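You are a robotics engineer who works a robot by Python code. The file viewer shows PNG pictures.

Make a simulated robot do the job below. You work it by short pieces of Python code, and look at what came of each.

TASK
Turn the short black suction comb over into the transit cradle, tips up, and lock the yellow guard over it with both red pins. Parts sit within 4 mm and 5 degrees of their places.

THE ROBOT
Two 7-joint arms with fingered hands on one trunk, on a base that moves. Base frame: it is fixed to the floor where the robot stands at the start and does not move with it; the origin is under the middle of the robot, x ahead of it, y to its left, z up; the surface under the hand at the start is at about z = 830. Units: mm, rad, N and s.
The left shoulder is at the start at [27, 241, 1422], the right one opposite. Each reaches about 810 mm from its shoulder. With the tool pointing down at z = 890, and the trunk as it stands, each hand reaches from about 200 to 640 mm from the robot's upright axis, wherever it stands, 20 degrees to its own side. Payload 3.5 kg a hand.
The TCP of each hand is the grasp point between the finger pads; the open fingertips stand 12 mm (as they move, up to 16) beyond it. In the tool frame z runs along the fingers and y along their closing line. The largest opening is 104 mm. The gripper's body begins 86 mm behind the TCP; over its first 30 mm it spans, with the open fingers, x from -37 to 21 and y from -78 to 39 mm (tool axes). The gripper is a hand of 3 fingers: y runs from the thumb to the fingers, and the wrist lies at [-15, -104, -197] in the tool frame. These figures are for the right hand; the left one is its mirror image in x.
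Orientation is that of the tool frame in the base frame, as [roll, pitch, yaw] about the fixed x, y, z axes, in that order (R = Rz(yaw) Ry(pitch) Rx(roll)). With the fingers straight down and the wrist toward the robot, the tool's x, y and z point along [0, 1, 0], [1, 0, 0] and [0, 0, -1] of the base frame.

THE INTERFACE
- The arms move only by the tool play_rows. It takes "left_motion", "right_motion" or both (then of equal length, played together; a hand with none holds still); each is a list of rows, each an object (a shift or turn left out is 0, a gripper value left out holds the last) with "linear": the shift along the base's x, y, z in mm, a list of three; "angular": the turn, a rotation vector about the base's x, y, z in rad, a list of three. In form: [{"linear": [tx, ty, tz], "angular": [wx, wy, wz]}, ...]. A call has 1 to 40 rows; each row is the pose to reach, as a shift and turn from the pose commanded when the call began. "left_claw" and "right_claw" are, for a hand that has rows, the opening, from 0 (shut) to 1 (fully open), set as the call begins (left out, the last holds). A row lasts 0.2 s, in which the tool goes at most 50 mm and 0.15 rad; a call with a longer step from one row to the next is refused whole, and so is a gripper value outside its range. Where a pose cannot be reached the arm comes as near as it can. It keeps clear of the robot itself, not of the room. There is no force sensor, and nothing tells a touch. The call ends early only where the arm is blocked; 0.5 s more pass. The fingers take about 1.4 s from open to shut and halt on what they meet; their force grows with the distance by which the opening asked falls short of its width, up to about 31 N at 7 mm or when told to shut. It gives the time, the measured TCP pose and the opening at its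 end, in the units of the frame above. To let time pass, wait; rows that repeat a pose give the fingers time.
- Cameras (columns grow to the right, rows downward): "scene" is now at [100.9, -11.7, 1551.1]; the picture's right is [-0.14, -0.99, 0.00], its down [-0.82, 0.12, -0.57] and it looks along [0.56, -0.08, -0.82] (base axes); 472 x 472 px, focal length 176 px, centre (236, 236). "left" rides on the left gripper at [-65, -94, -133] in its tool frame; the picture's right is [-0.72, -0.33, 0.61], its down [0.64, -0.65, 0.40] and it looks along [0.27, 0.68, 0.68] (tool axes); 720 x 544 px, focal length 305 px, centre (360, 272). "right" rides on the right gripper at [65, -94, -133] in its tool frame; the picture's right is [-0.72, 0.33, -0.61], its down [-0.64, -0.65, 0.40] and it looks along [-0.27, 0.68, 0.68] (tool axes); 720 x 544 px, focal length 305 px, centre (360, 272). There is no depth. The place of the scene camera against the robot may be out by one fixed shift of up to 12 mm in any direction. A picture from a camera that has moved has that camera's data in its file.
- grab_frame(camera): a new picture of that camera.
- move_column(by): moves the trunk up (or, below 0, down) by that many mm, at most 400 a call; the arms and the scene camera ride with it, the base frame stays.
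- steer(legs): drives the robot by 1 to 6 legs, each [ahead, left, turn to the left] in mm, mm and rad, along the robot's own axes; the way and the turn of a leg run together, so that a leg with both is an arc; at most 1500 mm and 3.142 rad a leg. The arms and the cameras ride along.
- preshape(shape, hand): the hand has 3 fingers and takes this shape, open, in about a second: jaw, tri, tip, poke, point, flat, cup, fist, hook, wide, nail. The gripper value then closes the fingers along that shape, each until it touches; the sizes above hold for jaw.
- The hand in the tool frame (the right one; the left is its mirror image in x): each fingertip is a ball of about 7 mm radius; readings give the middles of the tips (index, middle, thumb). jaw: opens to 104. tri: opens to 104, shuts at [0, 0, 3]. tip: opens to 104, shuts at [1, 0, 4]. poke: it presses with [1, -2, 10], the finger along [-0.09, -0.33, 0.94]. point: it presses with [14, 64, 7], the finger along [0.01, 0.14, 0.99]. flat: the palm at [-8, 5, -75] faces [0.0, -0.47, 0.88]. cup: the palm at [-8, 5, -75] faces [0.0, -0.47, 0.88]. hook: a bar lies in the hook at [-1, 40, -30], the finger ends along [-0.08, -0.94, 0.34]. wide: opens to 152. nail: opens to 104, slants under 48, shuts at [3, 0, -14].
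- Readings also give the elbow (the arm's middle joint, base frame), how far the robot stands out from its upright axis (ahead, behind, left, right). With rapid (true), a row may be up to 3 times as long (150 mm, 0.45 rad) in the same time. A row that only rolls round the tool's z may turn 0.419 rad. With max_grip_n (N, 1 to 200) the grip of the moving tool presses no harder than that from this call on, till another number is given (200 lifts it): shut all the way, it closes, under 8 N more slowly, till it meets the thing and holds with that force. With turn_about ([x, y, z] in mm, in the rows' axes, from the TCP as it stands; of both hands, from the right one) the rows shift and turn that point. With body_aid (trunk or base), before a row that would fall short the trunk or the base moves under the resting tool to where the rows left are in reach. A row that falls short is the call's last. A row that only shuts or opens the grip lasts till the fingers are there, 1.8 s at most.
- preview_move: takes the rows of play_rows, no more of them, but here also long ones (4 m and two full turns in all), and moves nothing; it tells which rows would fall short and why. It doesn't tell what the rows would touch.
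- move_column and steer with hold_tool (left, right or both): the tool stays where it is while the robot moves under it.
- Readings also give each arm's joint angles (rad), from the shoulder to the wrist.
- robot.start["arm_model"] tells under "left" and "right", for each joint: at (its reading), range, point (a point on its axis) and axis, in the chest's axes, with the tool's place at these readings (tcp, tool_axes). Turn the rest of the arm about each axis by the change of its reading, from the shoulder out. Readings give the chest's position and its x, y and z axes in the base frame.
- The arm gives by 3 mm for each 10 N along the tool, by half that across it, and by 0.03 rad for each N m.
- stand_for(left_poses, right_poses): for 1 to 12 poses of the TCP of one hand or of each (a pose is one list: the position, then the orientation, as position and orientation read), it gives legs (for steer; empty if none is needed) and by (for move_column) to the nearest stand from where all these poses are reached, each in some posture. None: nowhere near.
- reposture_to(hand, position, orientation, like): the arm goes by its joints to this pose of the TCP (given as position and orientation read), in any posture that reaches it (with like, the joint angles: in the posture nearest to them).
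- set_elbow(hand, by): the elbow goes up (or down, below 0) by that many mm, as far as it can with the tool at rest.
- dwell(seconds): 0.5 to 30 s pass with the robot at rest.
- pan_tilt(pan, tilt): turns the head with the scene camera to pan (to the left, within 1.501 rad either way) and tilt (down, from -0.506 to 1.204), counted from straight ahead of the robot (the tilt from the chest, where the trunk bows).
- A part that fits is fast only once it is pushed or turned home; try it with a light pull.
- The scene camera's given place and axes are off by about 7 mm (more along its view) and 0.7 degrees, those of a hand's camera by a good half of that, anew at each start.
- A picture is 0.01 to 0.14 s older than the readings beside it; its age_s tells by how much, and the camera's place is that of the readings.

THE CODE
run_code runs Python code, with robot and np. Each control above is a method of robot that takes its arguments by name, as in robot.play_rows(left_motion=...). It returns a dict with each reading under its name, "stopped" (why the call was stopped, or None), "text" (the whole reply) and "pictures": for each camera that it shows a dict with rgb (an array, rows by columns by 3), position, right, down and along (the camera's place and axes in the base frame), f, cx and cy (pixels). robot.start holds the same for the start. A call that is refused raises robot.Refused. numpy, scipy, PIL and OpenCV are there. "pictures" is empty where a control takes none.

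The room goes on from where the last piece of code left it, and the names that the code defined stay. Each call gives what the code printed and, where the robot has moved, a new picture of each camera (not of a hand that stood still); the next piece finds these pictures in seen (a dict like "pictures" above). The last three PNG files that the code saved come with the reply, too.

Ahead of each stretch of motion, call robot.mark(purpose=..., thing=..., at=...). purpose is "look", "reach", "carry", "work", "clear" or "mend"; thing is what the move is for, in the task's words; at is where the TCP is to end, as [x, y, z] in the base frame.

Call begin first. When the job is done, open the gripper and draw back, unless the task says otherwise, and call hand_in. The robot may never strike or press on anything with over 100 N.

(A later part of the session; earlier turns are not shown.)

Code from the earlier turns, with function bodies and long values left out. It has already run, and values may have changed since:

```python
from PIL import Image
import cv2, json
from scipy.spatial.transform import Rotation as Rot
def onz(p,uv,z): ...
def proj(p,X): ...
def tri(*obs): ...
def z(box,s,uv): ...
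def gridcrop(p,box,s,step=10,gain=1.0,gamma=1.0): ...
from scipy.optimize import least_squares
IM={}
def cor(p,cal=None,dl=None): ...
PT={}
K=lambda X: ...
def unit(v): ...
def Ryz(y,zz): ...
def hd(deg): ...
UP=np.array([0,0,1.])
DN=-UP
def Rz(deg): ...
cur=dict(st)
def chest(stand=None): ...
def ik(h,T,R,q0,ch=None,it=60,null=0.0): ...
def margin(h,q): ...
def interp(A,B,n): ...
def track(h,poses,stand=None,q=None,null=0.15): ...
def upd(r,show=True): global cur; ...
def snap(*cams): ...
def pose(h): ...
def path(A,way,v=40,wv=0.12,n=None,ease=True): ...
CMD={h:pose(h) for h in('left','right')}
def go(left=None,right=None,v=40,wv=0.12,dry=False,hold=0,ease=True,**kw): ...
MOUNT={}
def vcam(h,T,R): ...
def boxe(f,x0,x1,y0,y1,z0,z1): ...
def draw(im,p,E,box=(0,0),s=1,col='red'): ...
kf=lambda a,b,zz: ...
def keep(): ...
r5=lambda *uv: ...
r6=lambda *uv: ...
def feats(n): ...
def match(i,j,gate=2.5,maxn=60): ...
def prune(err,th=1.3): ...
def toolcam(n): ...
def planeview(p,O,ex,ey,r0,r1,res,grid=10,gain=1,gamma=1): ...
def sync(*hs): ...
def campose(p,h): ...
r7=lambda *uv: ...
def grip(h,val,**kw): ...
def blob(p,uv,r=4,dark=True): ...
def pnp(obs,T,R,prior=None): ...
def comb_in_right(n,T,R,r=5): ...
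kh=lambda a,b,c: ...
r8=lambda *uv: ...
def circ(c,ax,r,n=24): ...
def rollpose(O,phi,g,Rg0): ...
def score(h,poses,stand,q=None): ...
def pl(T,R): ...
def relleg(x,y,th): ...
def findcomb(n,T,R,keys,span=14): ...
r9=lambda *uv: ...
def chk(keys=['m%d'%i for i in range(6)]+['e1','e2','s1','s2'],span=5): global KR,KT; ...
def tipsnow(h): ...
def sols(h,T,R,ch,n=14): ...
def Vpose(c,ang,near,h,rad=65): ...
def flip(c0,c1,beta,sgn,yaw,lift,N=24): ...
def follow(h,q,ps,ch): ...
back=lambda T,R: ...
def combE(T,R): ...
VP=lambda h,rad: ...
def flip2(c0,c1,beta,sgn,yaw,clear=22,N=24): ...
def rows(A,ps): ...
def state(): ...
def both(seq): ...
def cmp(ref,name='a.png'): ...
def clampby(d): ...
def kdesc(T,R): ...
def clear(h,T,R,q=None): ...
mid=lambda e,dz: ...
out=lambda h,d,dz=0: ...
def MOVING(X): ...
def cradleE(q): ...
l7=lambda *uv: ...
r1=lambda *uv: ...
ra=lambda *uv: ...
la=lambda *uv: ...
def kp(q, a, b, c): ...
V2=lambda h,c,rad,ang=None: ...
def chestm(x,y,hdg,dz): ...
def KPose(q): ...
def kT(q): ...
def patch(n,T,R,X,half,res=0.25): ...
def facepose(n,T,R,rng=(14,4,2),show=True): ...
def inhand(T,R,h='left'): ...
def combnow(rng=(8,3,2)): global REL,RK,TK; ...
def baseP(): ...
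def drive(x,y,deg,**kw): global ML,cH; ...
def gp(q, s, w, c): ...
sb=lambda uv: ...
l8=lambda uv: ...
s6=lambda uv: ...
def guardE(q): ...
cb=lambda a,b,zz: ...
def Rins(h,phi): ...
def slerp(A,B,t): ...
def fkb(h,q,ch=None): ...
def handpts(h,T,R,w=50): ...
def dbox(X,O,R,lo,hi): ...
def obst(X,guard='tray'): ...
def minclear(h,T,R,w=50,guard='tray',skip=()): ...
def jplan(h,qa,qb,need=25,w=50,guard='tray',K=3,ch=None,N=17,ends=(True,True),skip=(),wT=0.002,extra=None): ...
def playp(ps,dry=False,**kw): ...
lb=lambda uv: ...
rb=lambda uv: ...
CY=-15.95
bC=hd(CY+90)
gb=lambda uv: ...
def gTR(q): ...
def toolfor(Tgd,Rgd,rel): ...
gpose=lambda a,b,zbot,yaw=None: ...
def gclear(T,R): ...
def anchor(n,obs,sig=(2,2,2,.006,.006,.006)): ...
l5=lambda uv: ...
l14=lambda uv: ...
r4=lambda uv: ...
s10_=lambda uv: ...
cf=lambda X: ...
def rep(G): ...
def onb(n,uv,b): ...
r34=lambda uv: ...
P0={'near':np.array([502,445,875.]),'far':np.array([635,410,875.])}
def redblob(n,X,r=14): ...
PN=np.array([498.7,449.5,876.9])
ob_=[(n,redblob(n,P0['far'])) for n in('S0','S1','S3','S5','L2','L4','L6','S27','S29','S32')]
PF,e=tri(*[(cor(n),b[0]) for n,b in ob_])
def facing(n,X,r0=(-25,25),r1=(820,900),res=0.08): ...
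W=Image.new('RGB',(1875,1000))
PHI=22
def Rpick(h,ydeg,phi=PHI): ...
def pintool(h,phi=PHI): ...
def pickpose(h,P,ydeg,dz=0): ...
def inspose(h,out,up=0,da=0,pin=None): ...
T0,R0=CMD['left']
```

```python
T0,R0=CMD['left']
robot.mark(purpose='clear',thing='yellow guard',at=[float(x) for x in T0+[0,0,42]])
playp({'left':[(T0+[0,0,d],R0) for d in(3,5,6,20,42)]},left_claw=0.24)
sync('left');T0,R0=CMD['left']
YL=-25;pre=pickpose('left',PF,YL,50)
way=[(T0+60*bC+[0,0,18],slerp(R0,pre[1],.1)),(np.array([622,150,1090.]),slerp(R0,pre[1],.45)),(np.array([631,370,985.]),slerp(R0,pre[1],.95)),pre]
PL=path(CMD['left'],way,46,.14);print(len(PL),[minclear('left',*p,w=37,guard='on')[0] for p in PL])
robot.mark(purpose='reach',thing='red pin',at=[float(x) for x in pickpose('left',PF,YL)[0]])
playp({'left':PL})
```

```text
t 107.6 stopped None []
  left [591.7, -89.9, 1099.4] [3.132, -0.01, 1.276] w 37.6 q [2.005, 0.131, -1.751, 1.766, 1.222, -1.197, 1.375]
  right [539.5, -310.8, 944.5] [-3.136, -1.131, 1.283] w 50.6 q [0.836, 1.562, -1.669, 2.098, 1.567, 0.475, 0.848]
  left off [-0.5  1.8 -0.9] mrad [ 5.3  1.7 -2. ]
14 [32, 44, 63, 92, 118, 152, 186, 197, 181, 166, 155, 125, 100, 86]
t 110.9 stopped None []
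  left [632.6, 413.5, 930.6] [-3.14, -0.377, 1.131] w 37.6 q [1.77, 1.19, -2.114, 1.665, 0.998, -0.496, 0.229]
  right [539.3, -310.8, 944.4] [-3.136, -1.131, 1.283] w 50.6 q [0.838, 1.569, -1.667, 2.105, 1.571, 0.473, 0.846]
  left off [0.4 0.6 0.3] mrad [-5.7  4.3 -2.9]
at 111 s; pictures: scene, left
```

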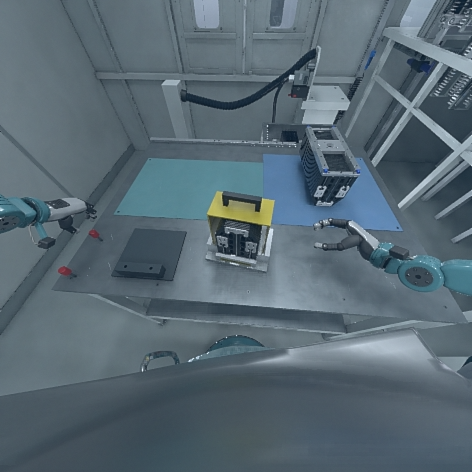

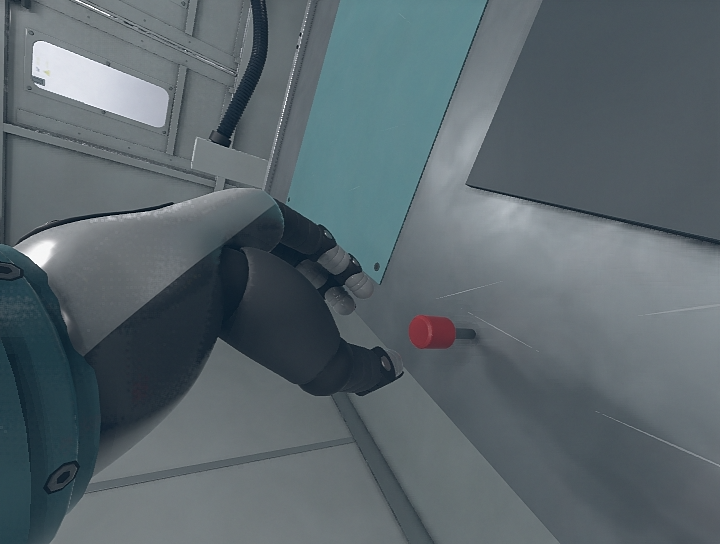

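```python
nL=snap('left')[0];nS=snap('scene')[0]
def cylE(A,d,r,L,n=24):
    u=unit(np.cross(d,[0.3,0.5,0.81]));v=np.cross(d,u);t=np.linspace(0,2*np.pi,n+1)
    c0=[A+r*(np.cos(x)*u+np.sin(x)*v) for x in t];c1=[p+d*L for p in c0]
    return list(zip(c0,c0[1:]))+list(zip(c1,c1[1:]))
PD=dict(R=10.5,L=24.,r=3.2,S=33.)
def pinE(K,d): return cylE(K,-d,PD['R'],PD['L'])+cylE(K,d,PD['r'],PD['S'])
box=(395,295,495,365);s=12
im=gridcrop(IM[nL],box,s,10,1.6,.8);im.save('a.png')
draw(im,cor(nL),pinE(np.r_[PF[:2],864],DN),np.array(box[:2]),s,'lime').save('b.png')
```

```text
['L46']
['S33']
at 111 s; pictures: a.png, b.png
```

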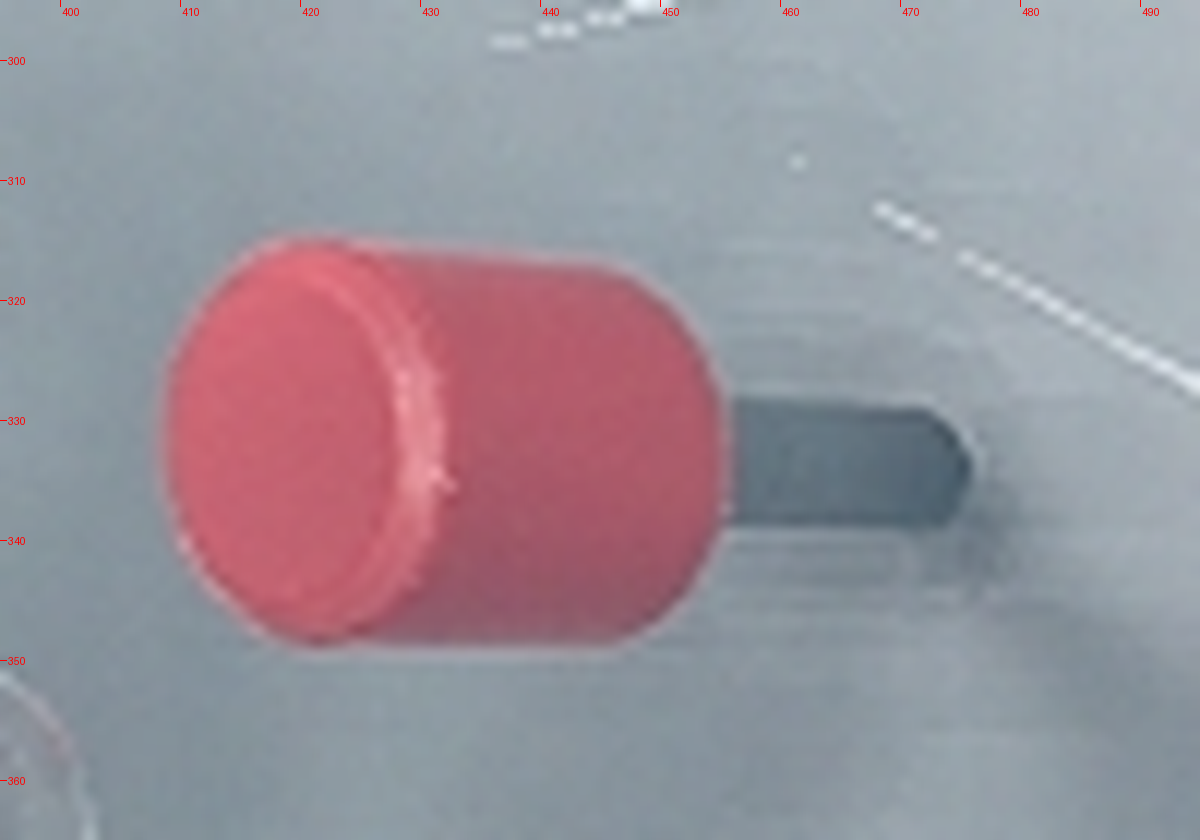

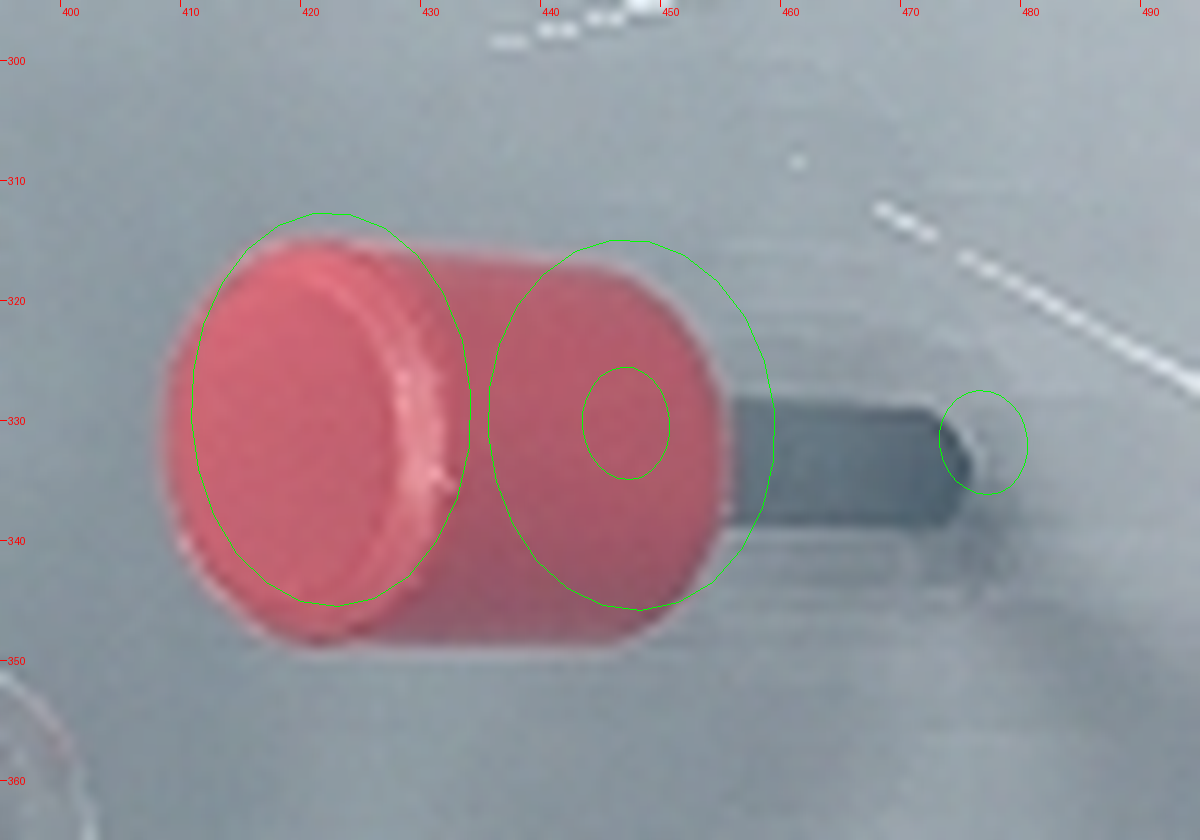

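```python
from scipy.spatial import ConvexHull
def redcontour(n,box,frac=.5,S=6):
    a=IM[n]['rgb'][box[1]:box[3],box[0]:box[2]].astype(np.float32);red=a[...,0]-(a[...,1]+a[...,2])/2
    red=cv2.resize(red,None,fx=S,fy=S,interpolation=cv2.INTER_CUBIC);lo=np.percentile(red,15)
    m0=red>lo+.5*(red.max()-lo);hi=np.percentile(red[cv2.erode(m0.astype(np.uint8),np.ones((9,9)))>0],15)
    cs,_=cv2.findContours((red>lo+frac*(hi-lo)).astype(np.uint8),cv2.RETR_EXTERNAL,cv2.CHAIN_APPROX_NONE)
    c=max(cs,key=len)[:,0,:];return (c[::12]+.5)/S+np.array(box[:2])
def ring(A,d,r,n=48):
    u=unit(np.cross(d,[0.3,0.5,0.81]));v=np.cross(d,u);t=np.linspace(0,2*np.pi,n,endpoint=False)
    return A+r*(np.cos(t)[:,None]*u+np.sin(t)[:,None]*v)
def sdist(c,P3,uv):
    eq=ConvexHull(proj(c,P3)).equations;return (np.array(uv)@eq[:,:2].T+eq[:,2]).max(1)
def knobP(K,d,D): return np.vstack([ring(K,d,D['R']),ring(K-d*(D['L']-1.5),d,D['R']),ring(K-d*D['L'],d,D['R']-1.5)])
def shaftP(K,d,D): return np.vstack([ring(K,d,D['r']),ring(K+d*(D['S']-1),d,D['r']),ring(K+d*D['S'],d,D['r']-1)])
kc=redcontour('L46',box);sc=np.array([z(box,12,u) for u in((740,398),(820,402),(910,408),(730,525),(820,527),(920,529),(972,468),(955,425),(958,510))])
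c46=cor('L46');sc_=[(cor(n),redblob(n,np.r_[PF[:2],877])[0]) for n in('S0','S3','S5','S29','S32')]
for zt in(829,830.5,832):
    def f(x):
        D=dict(R=x[2],L=x[3],r=x[4],S=x[5]);K=np.array([x[0],x[1],zt+x[5]])
        return np.concatenate([sdist(c46,knobP(K,DN,D),kc),sdist(c46,shaftP(K,DN,D),sc)*2])
    r=least_squares(f,[634,416,10.5,24,3.2,33],loss='soft_l1',f_scale=.3);x=r.x
    print(zt,x.round(2).tolist(),np.sqrt((r.fun**2).mean()).round(2),[(proj(c,np.array([x[0],x[1],zt+x[5]+x[3]/2]))-u).round(1).tolist() for c,u in sc_])
print(onz(c46,blob(IM['L46'],(376,266)),832),PT['matdot1'])
```

```text
829 [638.07, 419.35, 10.92, 24.33, 3.8, 33.02] 0.23 [[0.0, -0.0], [0.2, -0.1], [0.1, -0.2], [-0.2, 0.1], [-0.0, 0.2]]
830.5 [637.05, 418.9, 10.84, 24.16, 3.77, 32.79] 0.23 [[-0.0, -0.0], [0.1, -0.0], [0.0, -0.2], [-0.4, 0.1], [-0.2, 0.2]]
832 [636.03, 418.46, 10.75, 23.99, 3.74, 32.55] 0.23 [[-0.1, 0.0], [-0.0, 0.1], [-0.1, -0.1], [-0.7, 0.2], [-0.4, 0.3]]
[778.4 404.4 832. ] [768.3 399.5 838.2]
at 111 s; pictures: none, as the robot has not moved
```

```python
PD=dict(R=10.9,L=24.2,r=3.75,S=33.)
PF=np.array([637.5,419.1,875.])
sync('left')
pk=pickpose('left',PF,YL,-1)
go(left=[(pk[0]+[0,0,26],pk[1]),pk],v=16,left_claw=0.22)
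nL=snap('left')[0]
box=(320,240,470,390);s=7
im=gridcrop(IM[nL],box,s,10,1.6,.8)
draw(im,cor(nL),pinE(np.r_[PF[:2],863],DN),np.array(box[:2]),s,'lime').save('a.png')
T,R=pose('left');print(R.T@(np.r_[PF[:2],863]-T),pintool('left'),cur['left_fingertips'])
```

```text
t 112.3 stopped None []
  left [634.9, 415.6, 877.4] [3.139, -0.388, 1.143] w 33.0 q [1.627, 1.122, -2.112, 1.571, 0.782, -0.393, 0.438]
  right [539.3, -310.9, 944.1] [-3.136, -1.131, 1.283] w 50.6 q [0.838, 1.569, -1.667, 2.107, 1.573, 0.473, 0.846]
  left off [-1.  -0.7 -1.9] mrad [ 2.7 -3.9  7.6]
['L47']
[-1.5  0.9 14.9] (array([-3.1,  0.3, 16.3]), array([-0.4,  0. ,  0.9])) [[-5.9, 24.6, 4.1], [11.1, 24.4, 3.8], [-0.8, -24.2, 3.5]]
at 112 s; pictures: scene, left, a.png
```

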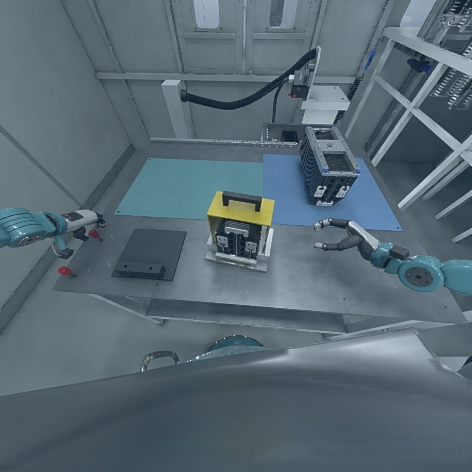

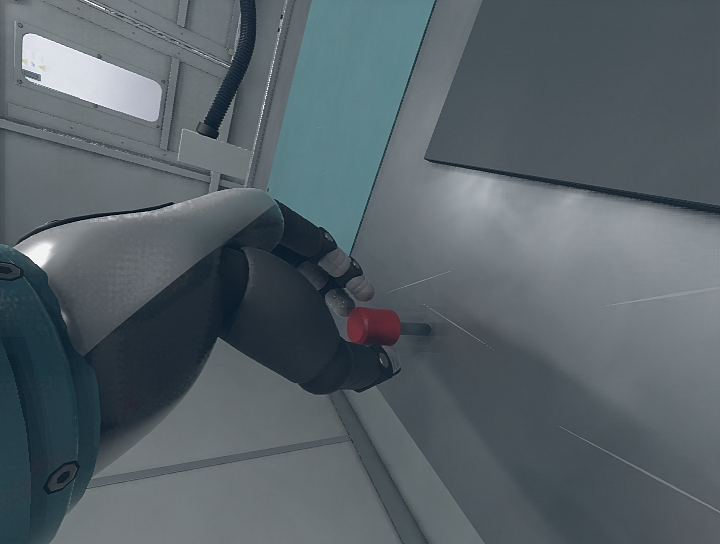

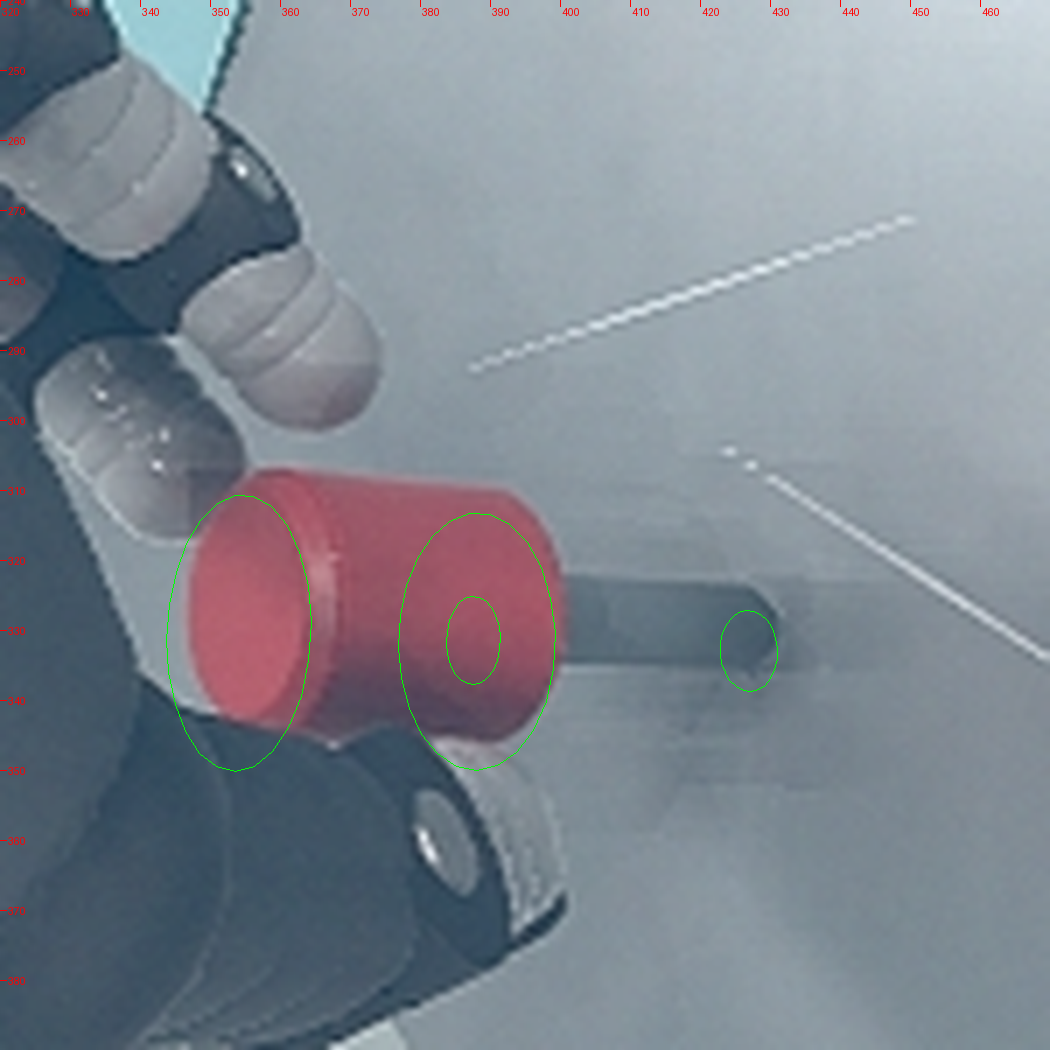

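```python
def pinfit(n,box,sc,K0,d0,keep_=None,fixd=False,depthsig=3.):
    c=toolcam(n);kc=redcontour(n,box)
    if keep_ is not None: kc=kc[[keep_(u) for u in kc]]
    u=unit(np.cross(d0,[0,1,0]));v=np.cross(d0,u)
    def par(x): return K0+x[:3],unit(d0+u*x[3]+v*x[4])
    def f(x):
        K,d=par(x);return np.concatenate([sdist(c,knobP(K,d,PD),kc),sdist(c,shaftP(K,d,PD),sc)*3,x[:3]/depthsig*.5,x[3:]/(0.002 if fixd else 0.15)])
    r=least_squares(f,np.zeros(5),loss='cauchy',f_scale=.4,x_scale=[1,1,1,.03,.03]);K,d=par(r.x)
    print('knob face',K.round(2).tolist(),'dir',d.round(3).tolist(),'tip',(K+d*PD['S']).round(2).tolist(),'median err',np.median(np.abs(r.fun[:len(kc)])).round(2),'shaft',(r.fun[len(kc):len(kc)+len(sc)]/3).round(1))
    return K,d
sc=np.array([z(box,7,u) for u in((575,576),(660,581),(740,587),(575,662),(660,664),(740,667),(782,628))])
K,d=pinfit('L47',(335,295,410,360),sc,np.array([-3,1.5,15.]),R.T@DN,keep_=lambda u:u[1]<340 or u[0]>385,fixd=True)
dk=K-pintool('left')[0];print(dk,R@dk)
```

```text
knob face [-3.38, 1.39, 15.51] dir [-0.378, -0.003, 0.926] tip [-15.86, 1.31, 46.05] median err 0.11 shaft [-0.  -0.  -0.2  0.1 -0.1  0.   0.3]
[-0.2  1.1 -0.8] [ 0.8 -0.9  0.7]
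at 112 s; pictures: none, as the robot has not moved
```

```python
T0,R0=CMD['left'];T1=T0+R@dk+[0,0,.4]
playp({'left':[(T1,R0)]*4},left_claw=0.0,max_grip_n=20)
print(cur['left_fingertips'])
robot.mark(purpose='carry',thing='red pin',at=[float(x) for x in inspose('left',0)[0]])
go(left=[(T1+[0,0,30],R0)],v=20)
print(cur['left_fingertips'])
nL=snap('left')[0]
box=(320,260,460,380);s=8
gridcrop(IM[nL],box,s,10,1.6,.8).save('a.png')
```

```text
t 113.5 stopped None []
  left [635.8, 415.3, 880.5] [3.141, -0.388, 1.142] w 16.2 q [1.628, 1.124, -2.11, 1.576, 0.782, -0.4, 0.44]
  right [539.3, -310.7, 944.3] [-3.136, -1.131, 1.283] w 50.6 q [0.838, 1.569, -1.667, 2.107, 1.573, 0.473, 0.846]
  left off [-0.9 -0.1  0.1] mrad [ 3.4 -2.2  7.3]
[[-5.8, 15.8, 4.3], [11.5, 13.4, 3.7], [0.3, -16.6, 3.5]]
t 114.6 stopped None []
  left [635.7, 412.4, 910.5] [3.141, -0.388, 1.142] w 15.5 q [1.723, 1.155, -2.126, 1.632, 0.888, -0.456, 0.342]
  right [539.3, -310.7, 944.3] [-3.136, -1.131, 1.283] w 50.6 q [0.838, 1.569, -1.667, 2.105, 1.571, 0.473, 0.846]
  left off [-1.  -3.   0.1] mrad [ 3.4 -2.2  7.3]
[[-6.5, 14.9, 3.8], [10.9, 12.9, 2.2], [0.7, -16.9, 2.5]]
['L48']
at 115 s; pictures: scene, left, a.png
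```

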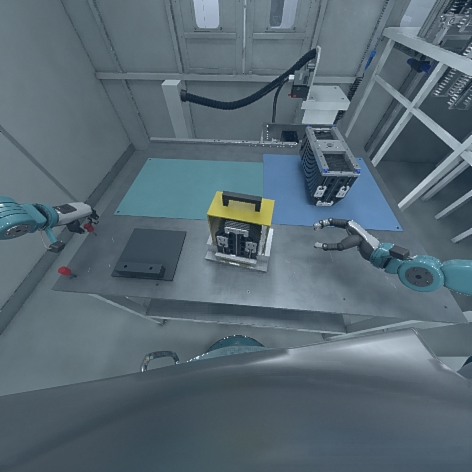

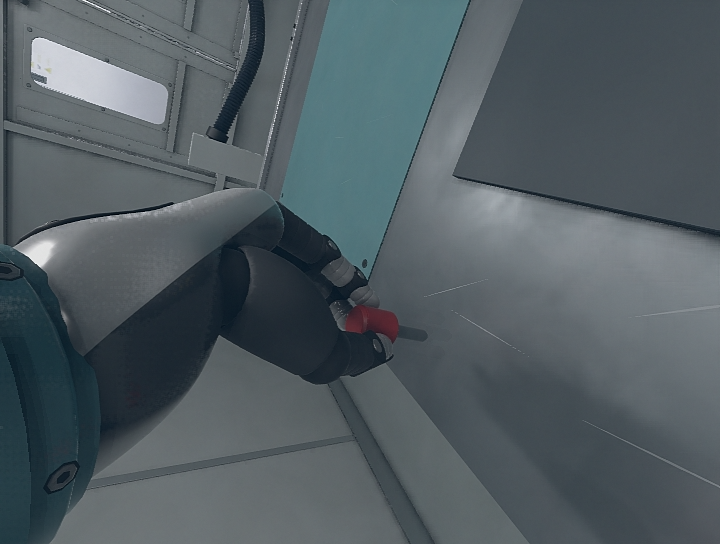

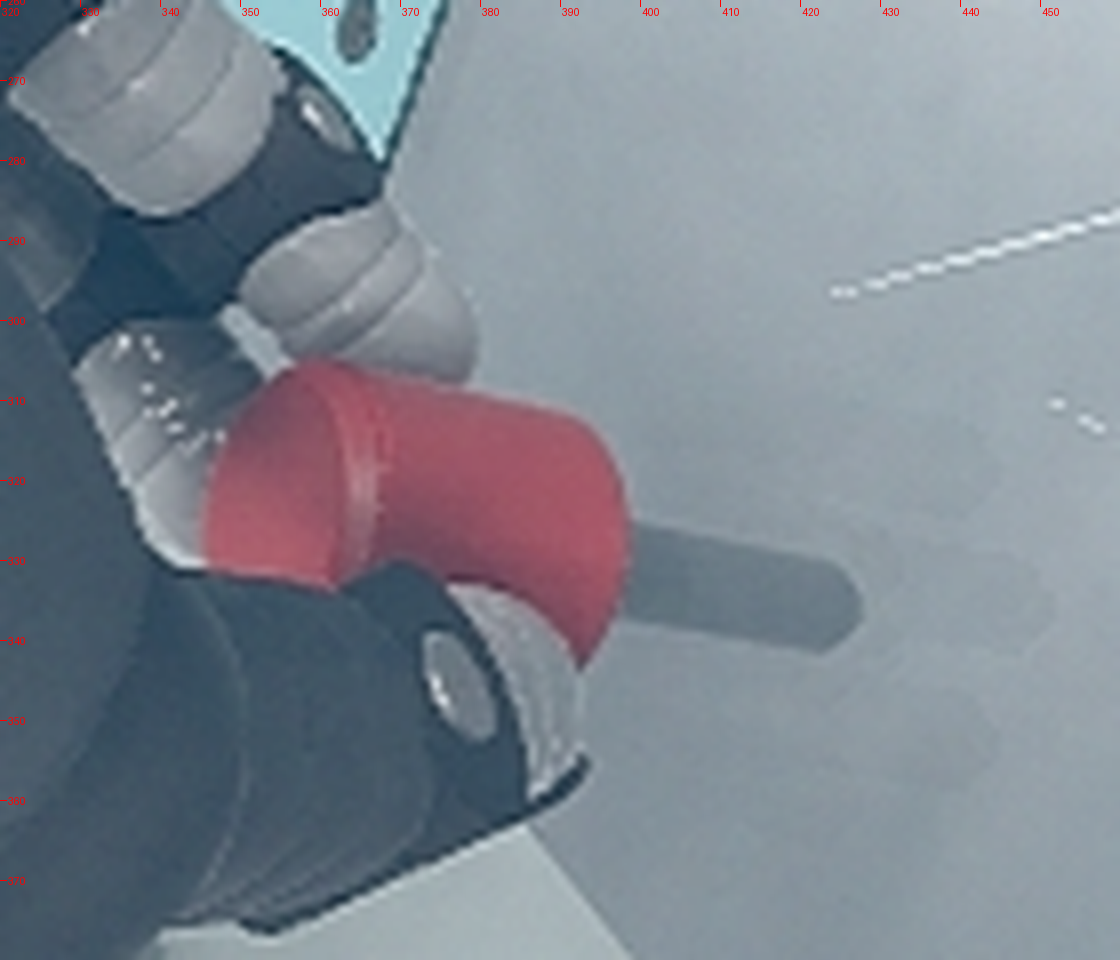

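```python
sc=np.array([z(box,8,u) for u in((645,524),(730,541),(820,560),(635,622),(720,637),(815,654),(863,608))])
kp_=lambda u:u[1]<328 or (u[0]>394 and u[1]<341)
K,d=pinfit('L48',(335,295,410,360),sc,np.array([-3,.3,15.5]),pintool('left')[1],keep_=kp_,depthsig=1.5)
print(np.degrees(np.arccos(d@pintool('left')[1])))
im=gridcrop(IM['L48'],box,8,10,1.6,.8);draw(im,toolcam('L48'),pinE(K,d),np.array(box[:2]),8,'lime').save('a.png')
for t in cur['left_fingertips']:
    v=np.array(t)-K;print('along',round(-v@d,1),'radial',round(np.linalg.norm(v-d*(v@d)),1))
```

```text
knob face [-1.52, 1.95, 16.02] dir [-0.287, -0.065, 0.956] tip [-10.99, -0.19, 47.56] median err 0.16 shaft [ 0.1  0.1  0.   0.1  0.1  0.1 -0. ]
6.4571060017380235
along 11.1 radial 14.8
along 17.5 radial 12.6
along 12.3 radial 19.8
at 115 s; pictures: a.png
```

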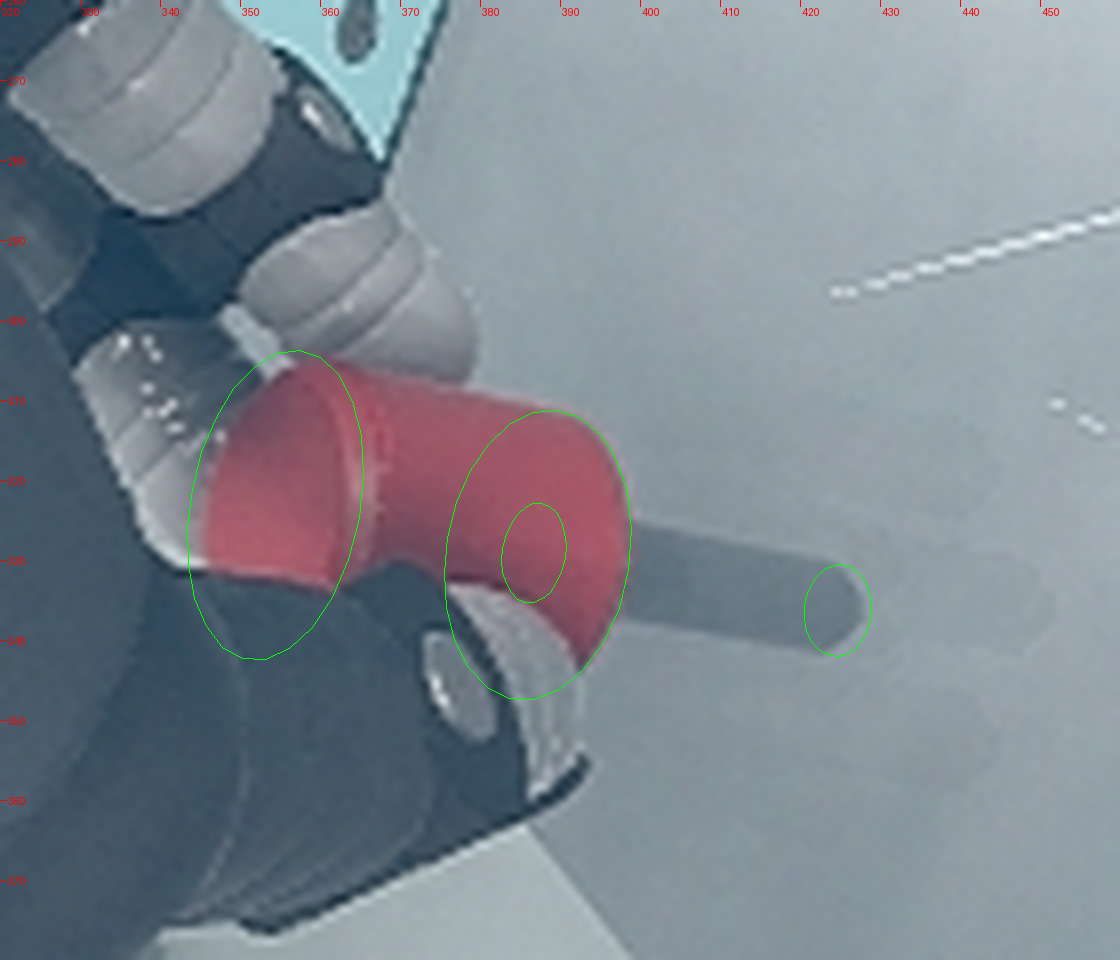

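```python
PINL=(K-unit(K-MOUNT['left'][0])*1.0,d)
sync('left');T0,R0=CMD['left']
pi_=inspose('left',33+12,pin=PINL)
way=[(np.array([638,330,935.]),slerp(R0,pi_[1],.25)),(np.array([640,170,912.]),slerp(R0,pi_[1],.8)),(pi_[0]+22*bC+[0,0,3],pi_[1]),pi_]
PL=path(CMD['left'],way,42,.14)
print(len(PL),[minclear('left',*p,w=18,guard='on')[0] for p in PL],[round((p[0]+p[1]@(PINL[0]+33*PINL[1]))[2]) for p in PL])
q,mm,we,E=follow('left',np.array(cur['left_joint angles']),PL+[inspose('left',0,pin=PINL)],chest());print(q.round(2),mm,we,E[-1])
print(minclear('left',*inspose('left',0,pin=PINL),w=18,guard='on'),minclear('left',*inspose('left',0,pin=PINL),w=18,guard='on',skip=('cradle',)))
r=playp({'left':PL},dry=True)
if 'every row is in reach' in r['text']: playp({'left':PL})
nL=snap('left')[0];nS=snap('scene')[0]
box=(330,250,510,400);s=7
gridcrop(IM[nL],box,s,10,1.3,.9).save('a.png')
```

```text
15 [72, 84, 91, 93, 90, 87, 82, 77, 72, 66, 61, 48, 30, 23, 19] [868, 878, 886, 889, 890, 891, 891, 892, 892, 893, 894, 888, 876, 870, 868]
[ 0.5  0.4 -0.6  1.1  2.  -0.8 -0.2] 0.5725093034774966 0.022509477313024863 [295.  292.7 991.3]
(3, 'cradle', 0) (10, 'block', 14)
15 rows: every row is in reach
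left fingertips at the last pose, as now bent (base frame): [[644.0, 60.0, 875.0], [645.0, 66.0, 859.0], [616.0, 70.0, 869.0]]
t 118.0 stopped None []
  left [630.9, 67.3, 872.2] [3.139, 1.278, 1.359] w 14.0 q [0.702, 0.503, -0.899, 1.028, 2.4, -0.808, -0.435]
  right [539.3, -310.7, 944.3] [-3.136, -1.131, 1.283] w 50.6 q [0.838, 1.569, -1.667, 2.105, 1.571, 0.473, 0.846]
  left off [0.1 0.4 1.2] mrad [-0.2 -3.8  4.3]
['L49']
['S34']
at 118 s; pictures: scene, left, a.png
```

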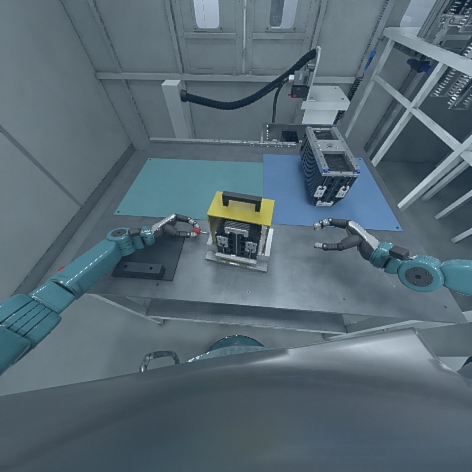

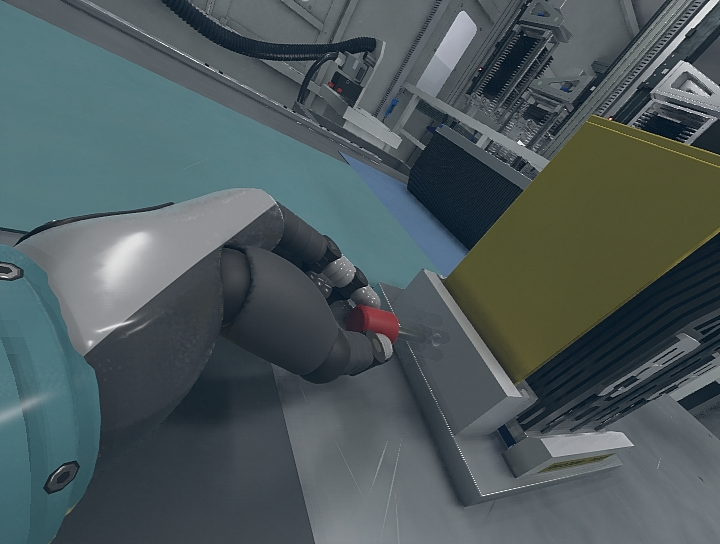

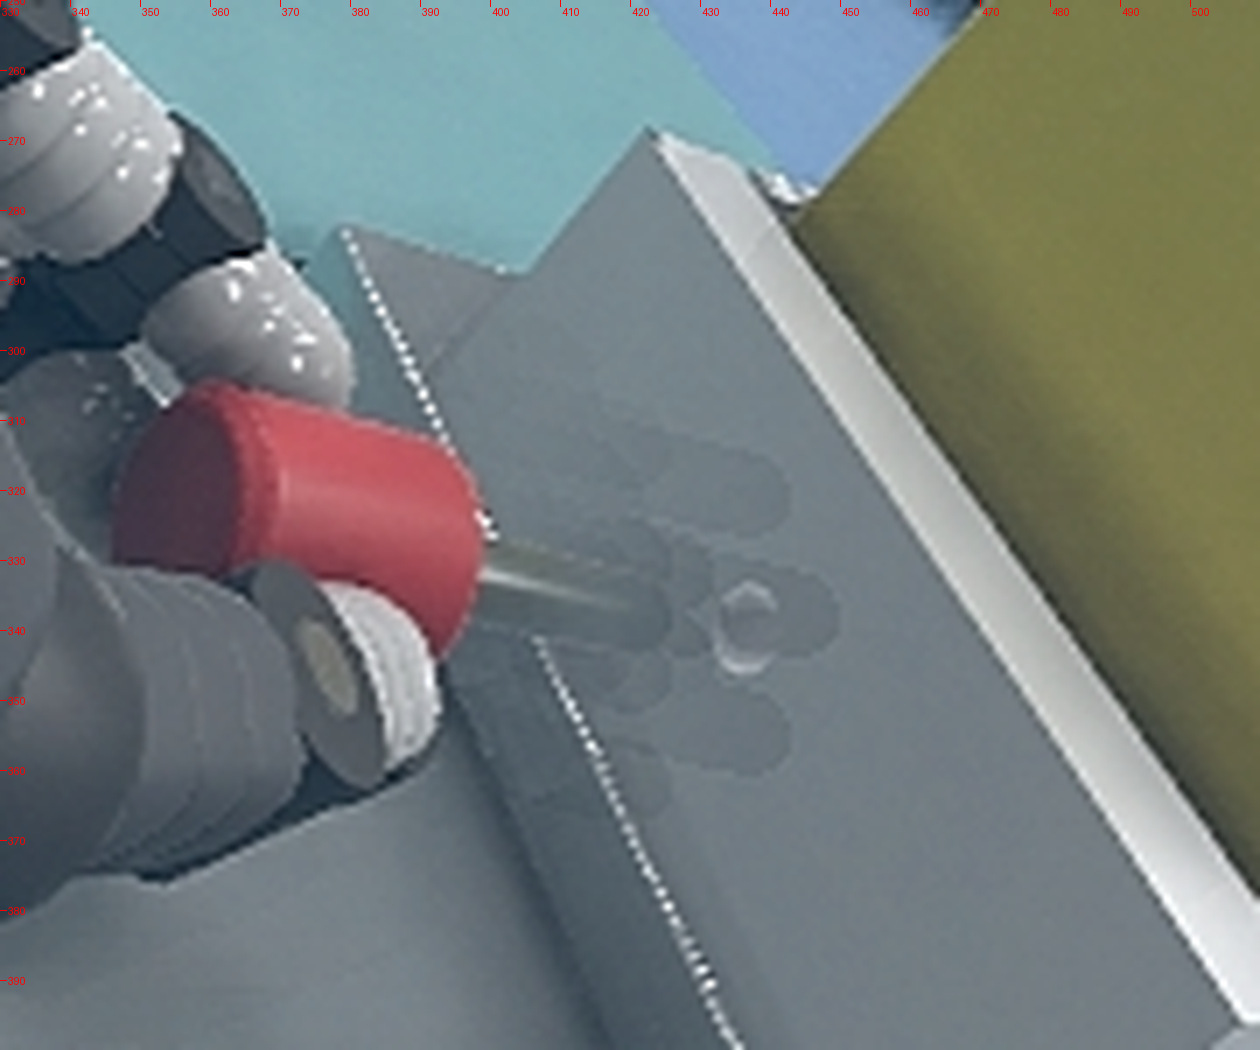

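```python
def stretch(n,box,s,lo=None,hi=None,step=5):
    a=IM[n]['rgb'].astype(np.float32);w=a[box[1]:box[3],box[0]:box[2]]
    lo=np.percentile(w,2) if lo is None else lo;hi=np.percentile(w,98) if hi is None else hi
    return gridcrop({'rgb':(np.clip((a-lo)/(hi-lo),0,1)*255).astype(np.uint8)},box,s,step)
stretch('L49',(392,315,452,360),20,55,115).save('a.png')
gridcrop(IM['L49'],(370,255,650,515),4.5,20,1.3,.9).save('b.png')
gridcrop(IM['S34'],(170,205,230,265),18,5,1.2,.9).save('c.png')
print(cur['left_fingertips'])
```

```text
[[-6.5, 14.9, 3.8], [10.9, 12.9, 2.2], [1.1, -15.3, 3.0]]
at 118 s; pictures: a.png, b.png, c.png
```

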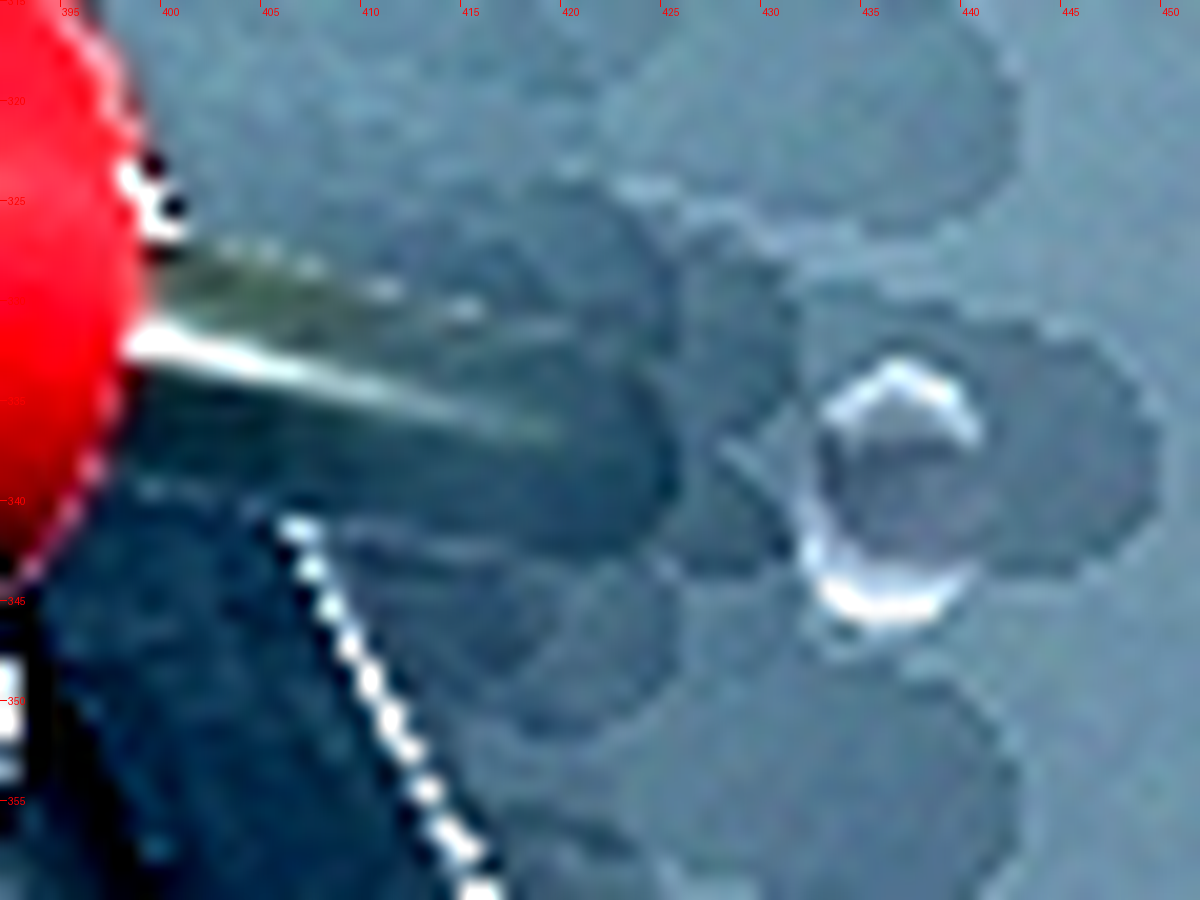

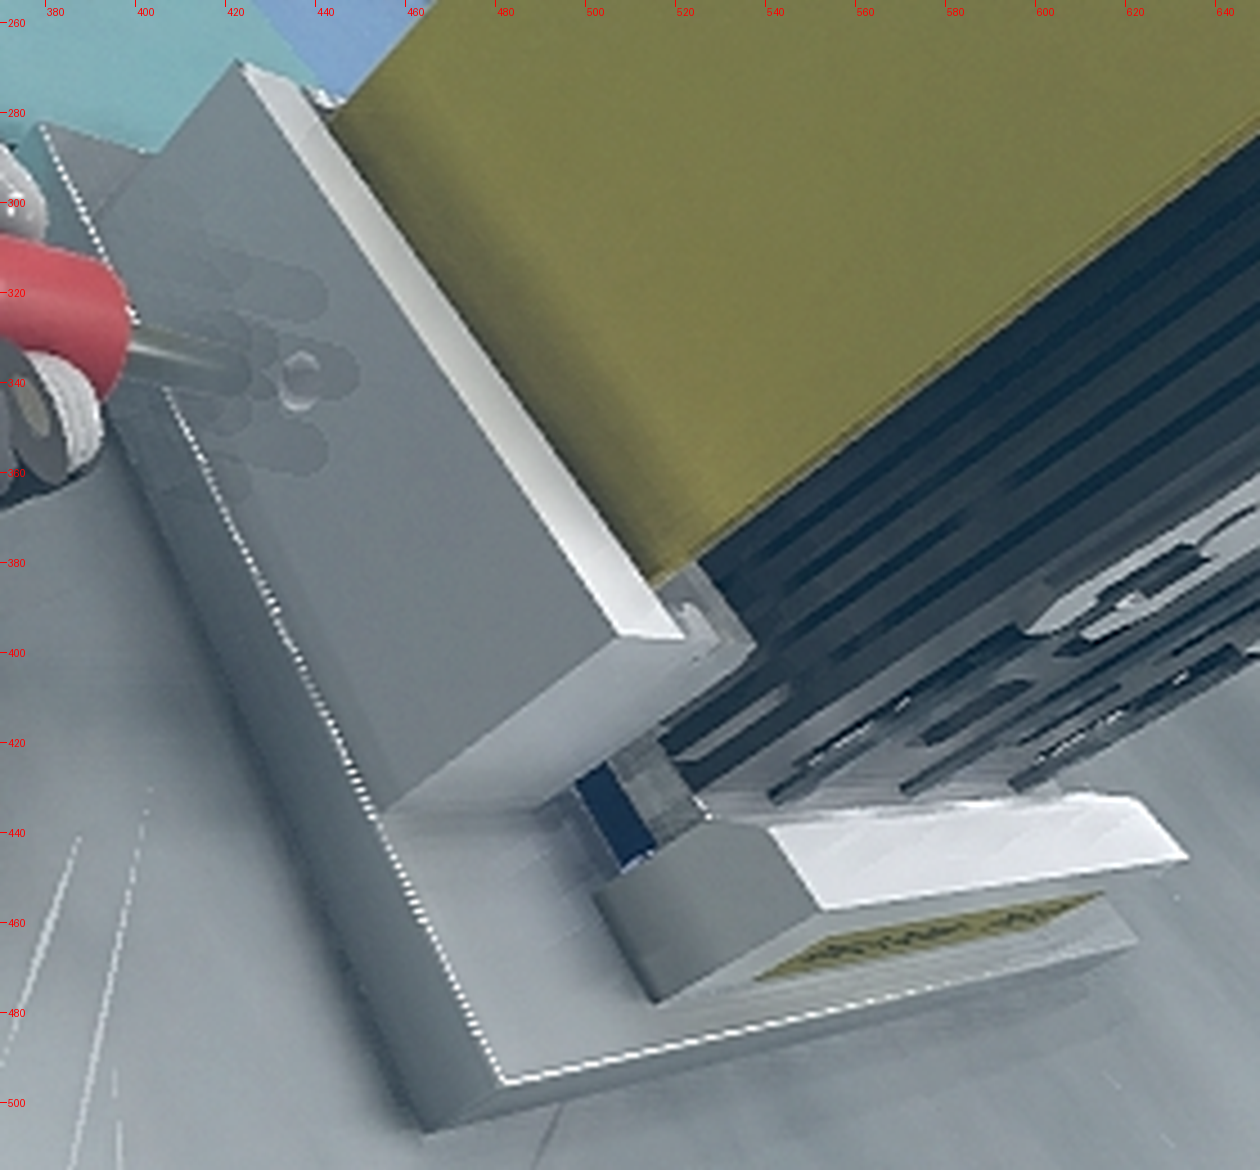

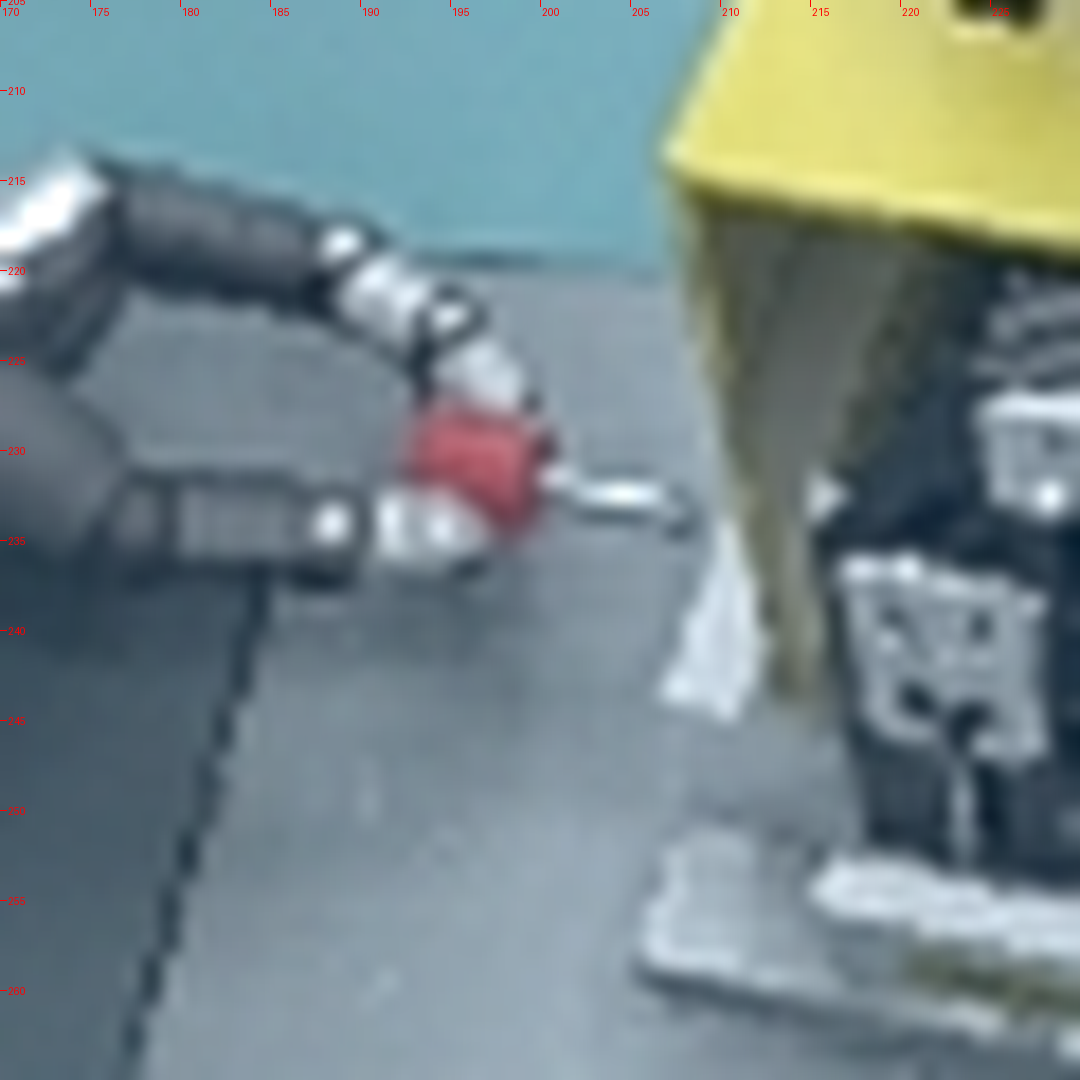

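```python
l45=lambda uv:z((370,255),4.5,uv);l20=lambda uv:z((392,315),20,uv)
anchor('L49',[(l45(u),e) for u,e in[((238,60),'sa,bo,zs'),((618,635),'-sa,bo,zs'),((686,638),'-sa,bo2,zs'),((41,122),'pa,pb,z0'),((504,1083),'-pa,pb,z0'),((822,910),'-ao,fb,zf'),((1189,857),'-ao,-fb,zf'),((657,1003),'-ao,fb,z0'),((1137,941),'-pa,-pb,z0')]],sig=(3,3,3,.008,.008,.008))
print('hole',onb('L49',l20((891,494)),102.1))
sc=np.array([l20(u) for u in((230,253),(385,290),(465,308),(150,488),(330,527),(480,548),(590,556),(680,470),(652,388),(652,535))])
K,d=pinfit('L49',(335,295,410,360),sc,PINL[0],PINL[1],keep_=kp_,depthsig=1.0)
def tool_in(n):
    c=cor(n);t=toolcam(n);R=np.stack([c['right'],c['down'],c['along']],1)@np.stack([t['right'],t['down'],t['along']],1).T
    return c['position']-R@t['position'],R
Tt,Rt=tool_in('L49');print('tool',cf(Tt),cf(pose('left')[0]))
print('knob face',cf(Tt+Rt@K),'tip',cf(Tt+Rt@(K+33*d)),'dir',Rz(-CY)@Rt@d)
s18=lambda uv:z((170,205),18,uv)
anchor('S34',[(s18((645,958)),'-pa,pb,z0'),(s18((660,697)),'-sa,bo,zs'),(s18((735,718)),'-sa,bo2,zs'),(s18((810,888)),'-ao,fb,zf')],sig=(2,2,2,.004,.004,.004))
im=gridcrop(IM['S34'],(185,220,220,245),30,5,1.2,.9);draw(im,cor('S34'),pinE(Tt+Rt@K,Rt@d),np.array([185,220]),30,'lime').save('a.png')
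im=gridcrop(IM['L49'],(335,295,455,360),10,10,1.3,.9);draw(im,toolcam('L49'),pinE(K,d),np.array([335,295]),10,'lime').save('b.png')
```

```text
L49 shift [-1.1  2.1  1.3] mrad [0.7 0.2 3.4] err [0.3 0.6 0.2 0.3 0.3 0.4 0.8 0.9 1. ]
hole [  0.3 102.1 868.2]
knob face [-1.3, 1.24, 15.32] dir [-0.24, -0.051, 0.97] tip [-9.21, -0.44, 47.31] median err 0.18 shaft [-0.1 -0.   0.   0.3  0.4 -0.1 -0.8  0.1 -0.6 -0. ]
tool [ -3.5 164.  872.8] [ -2.4 162.5 872.2]
knob face [ -1.2 149.  869.6] tip [ -0.5 116.1 868. ] dir [ 0. -1. -0.]
S34 shift [-0.8  0.2 -0.2] mrad [0.7 1.7 0.4] err [0.5 0.1 0.3 1.1]
at 118 s; pictures: a.png, b.png
```

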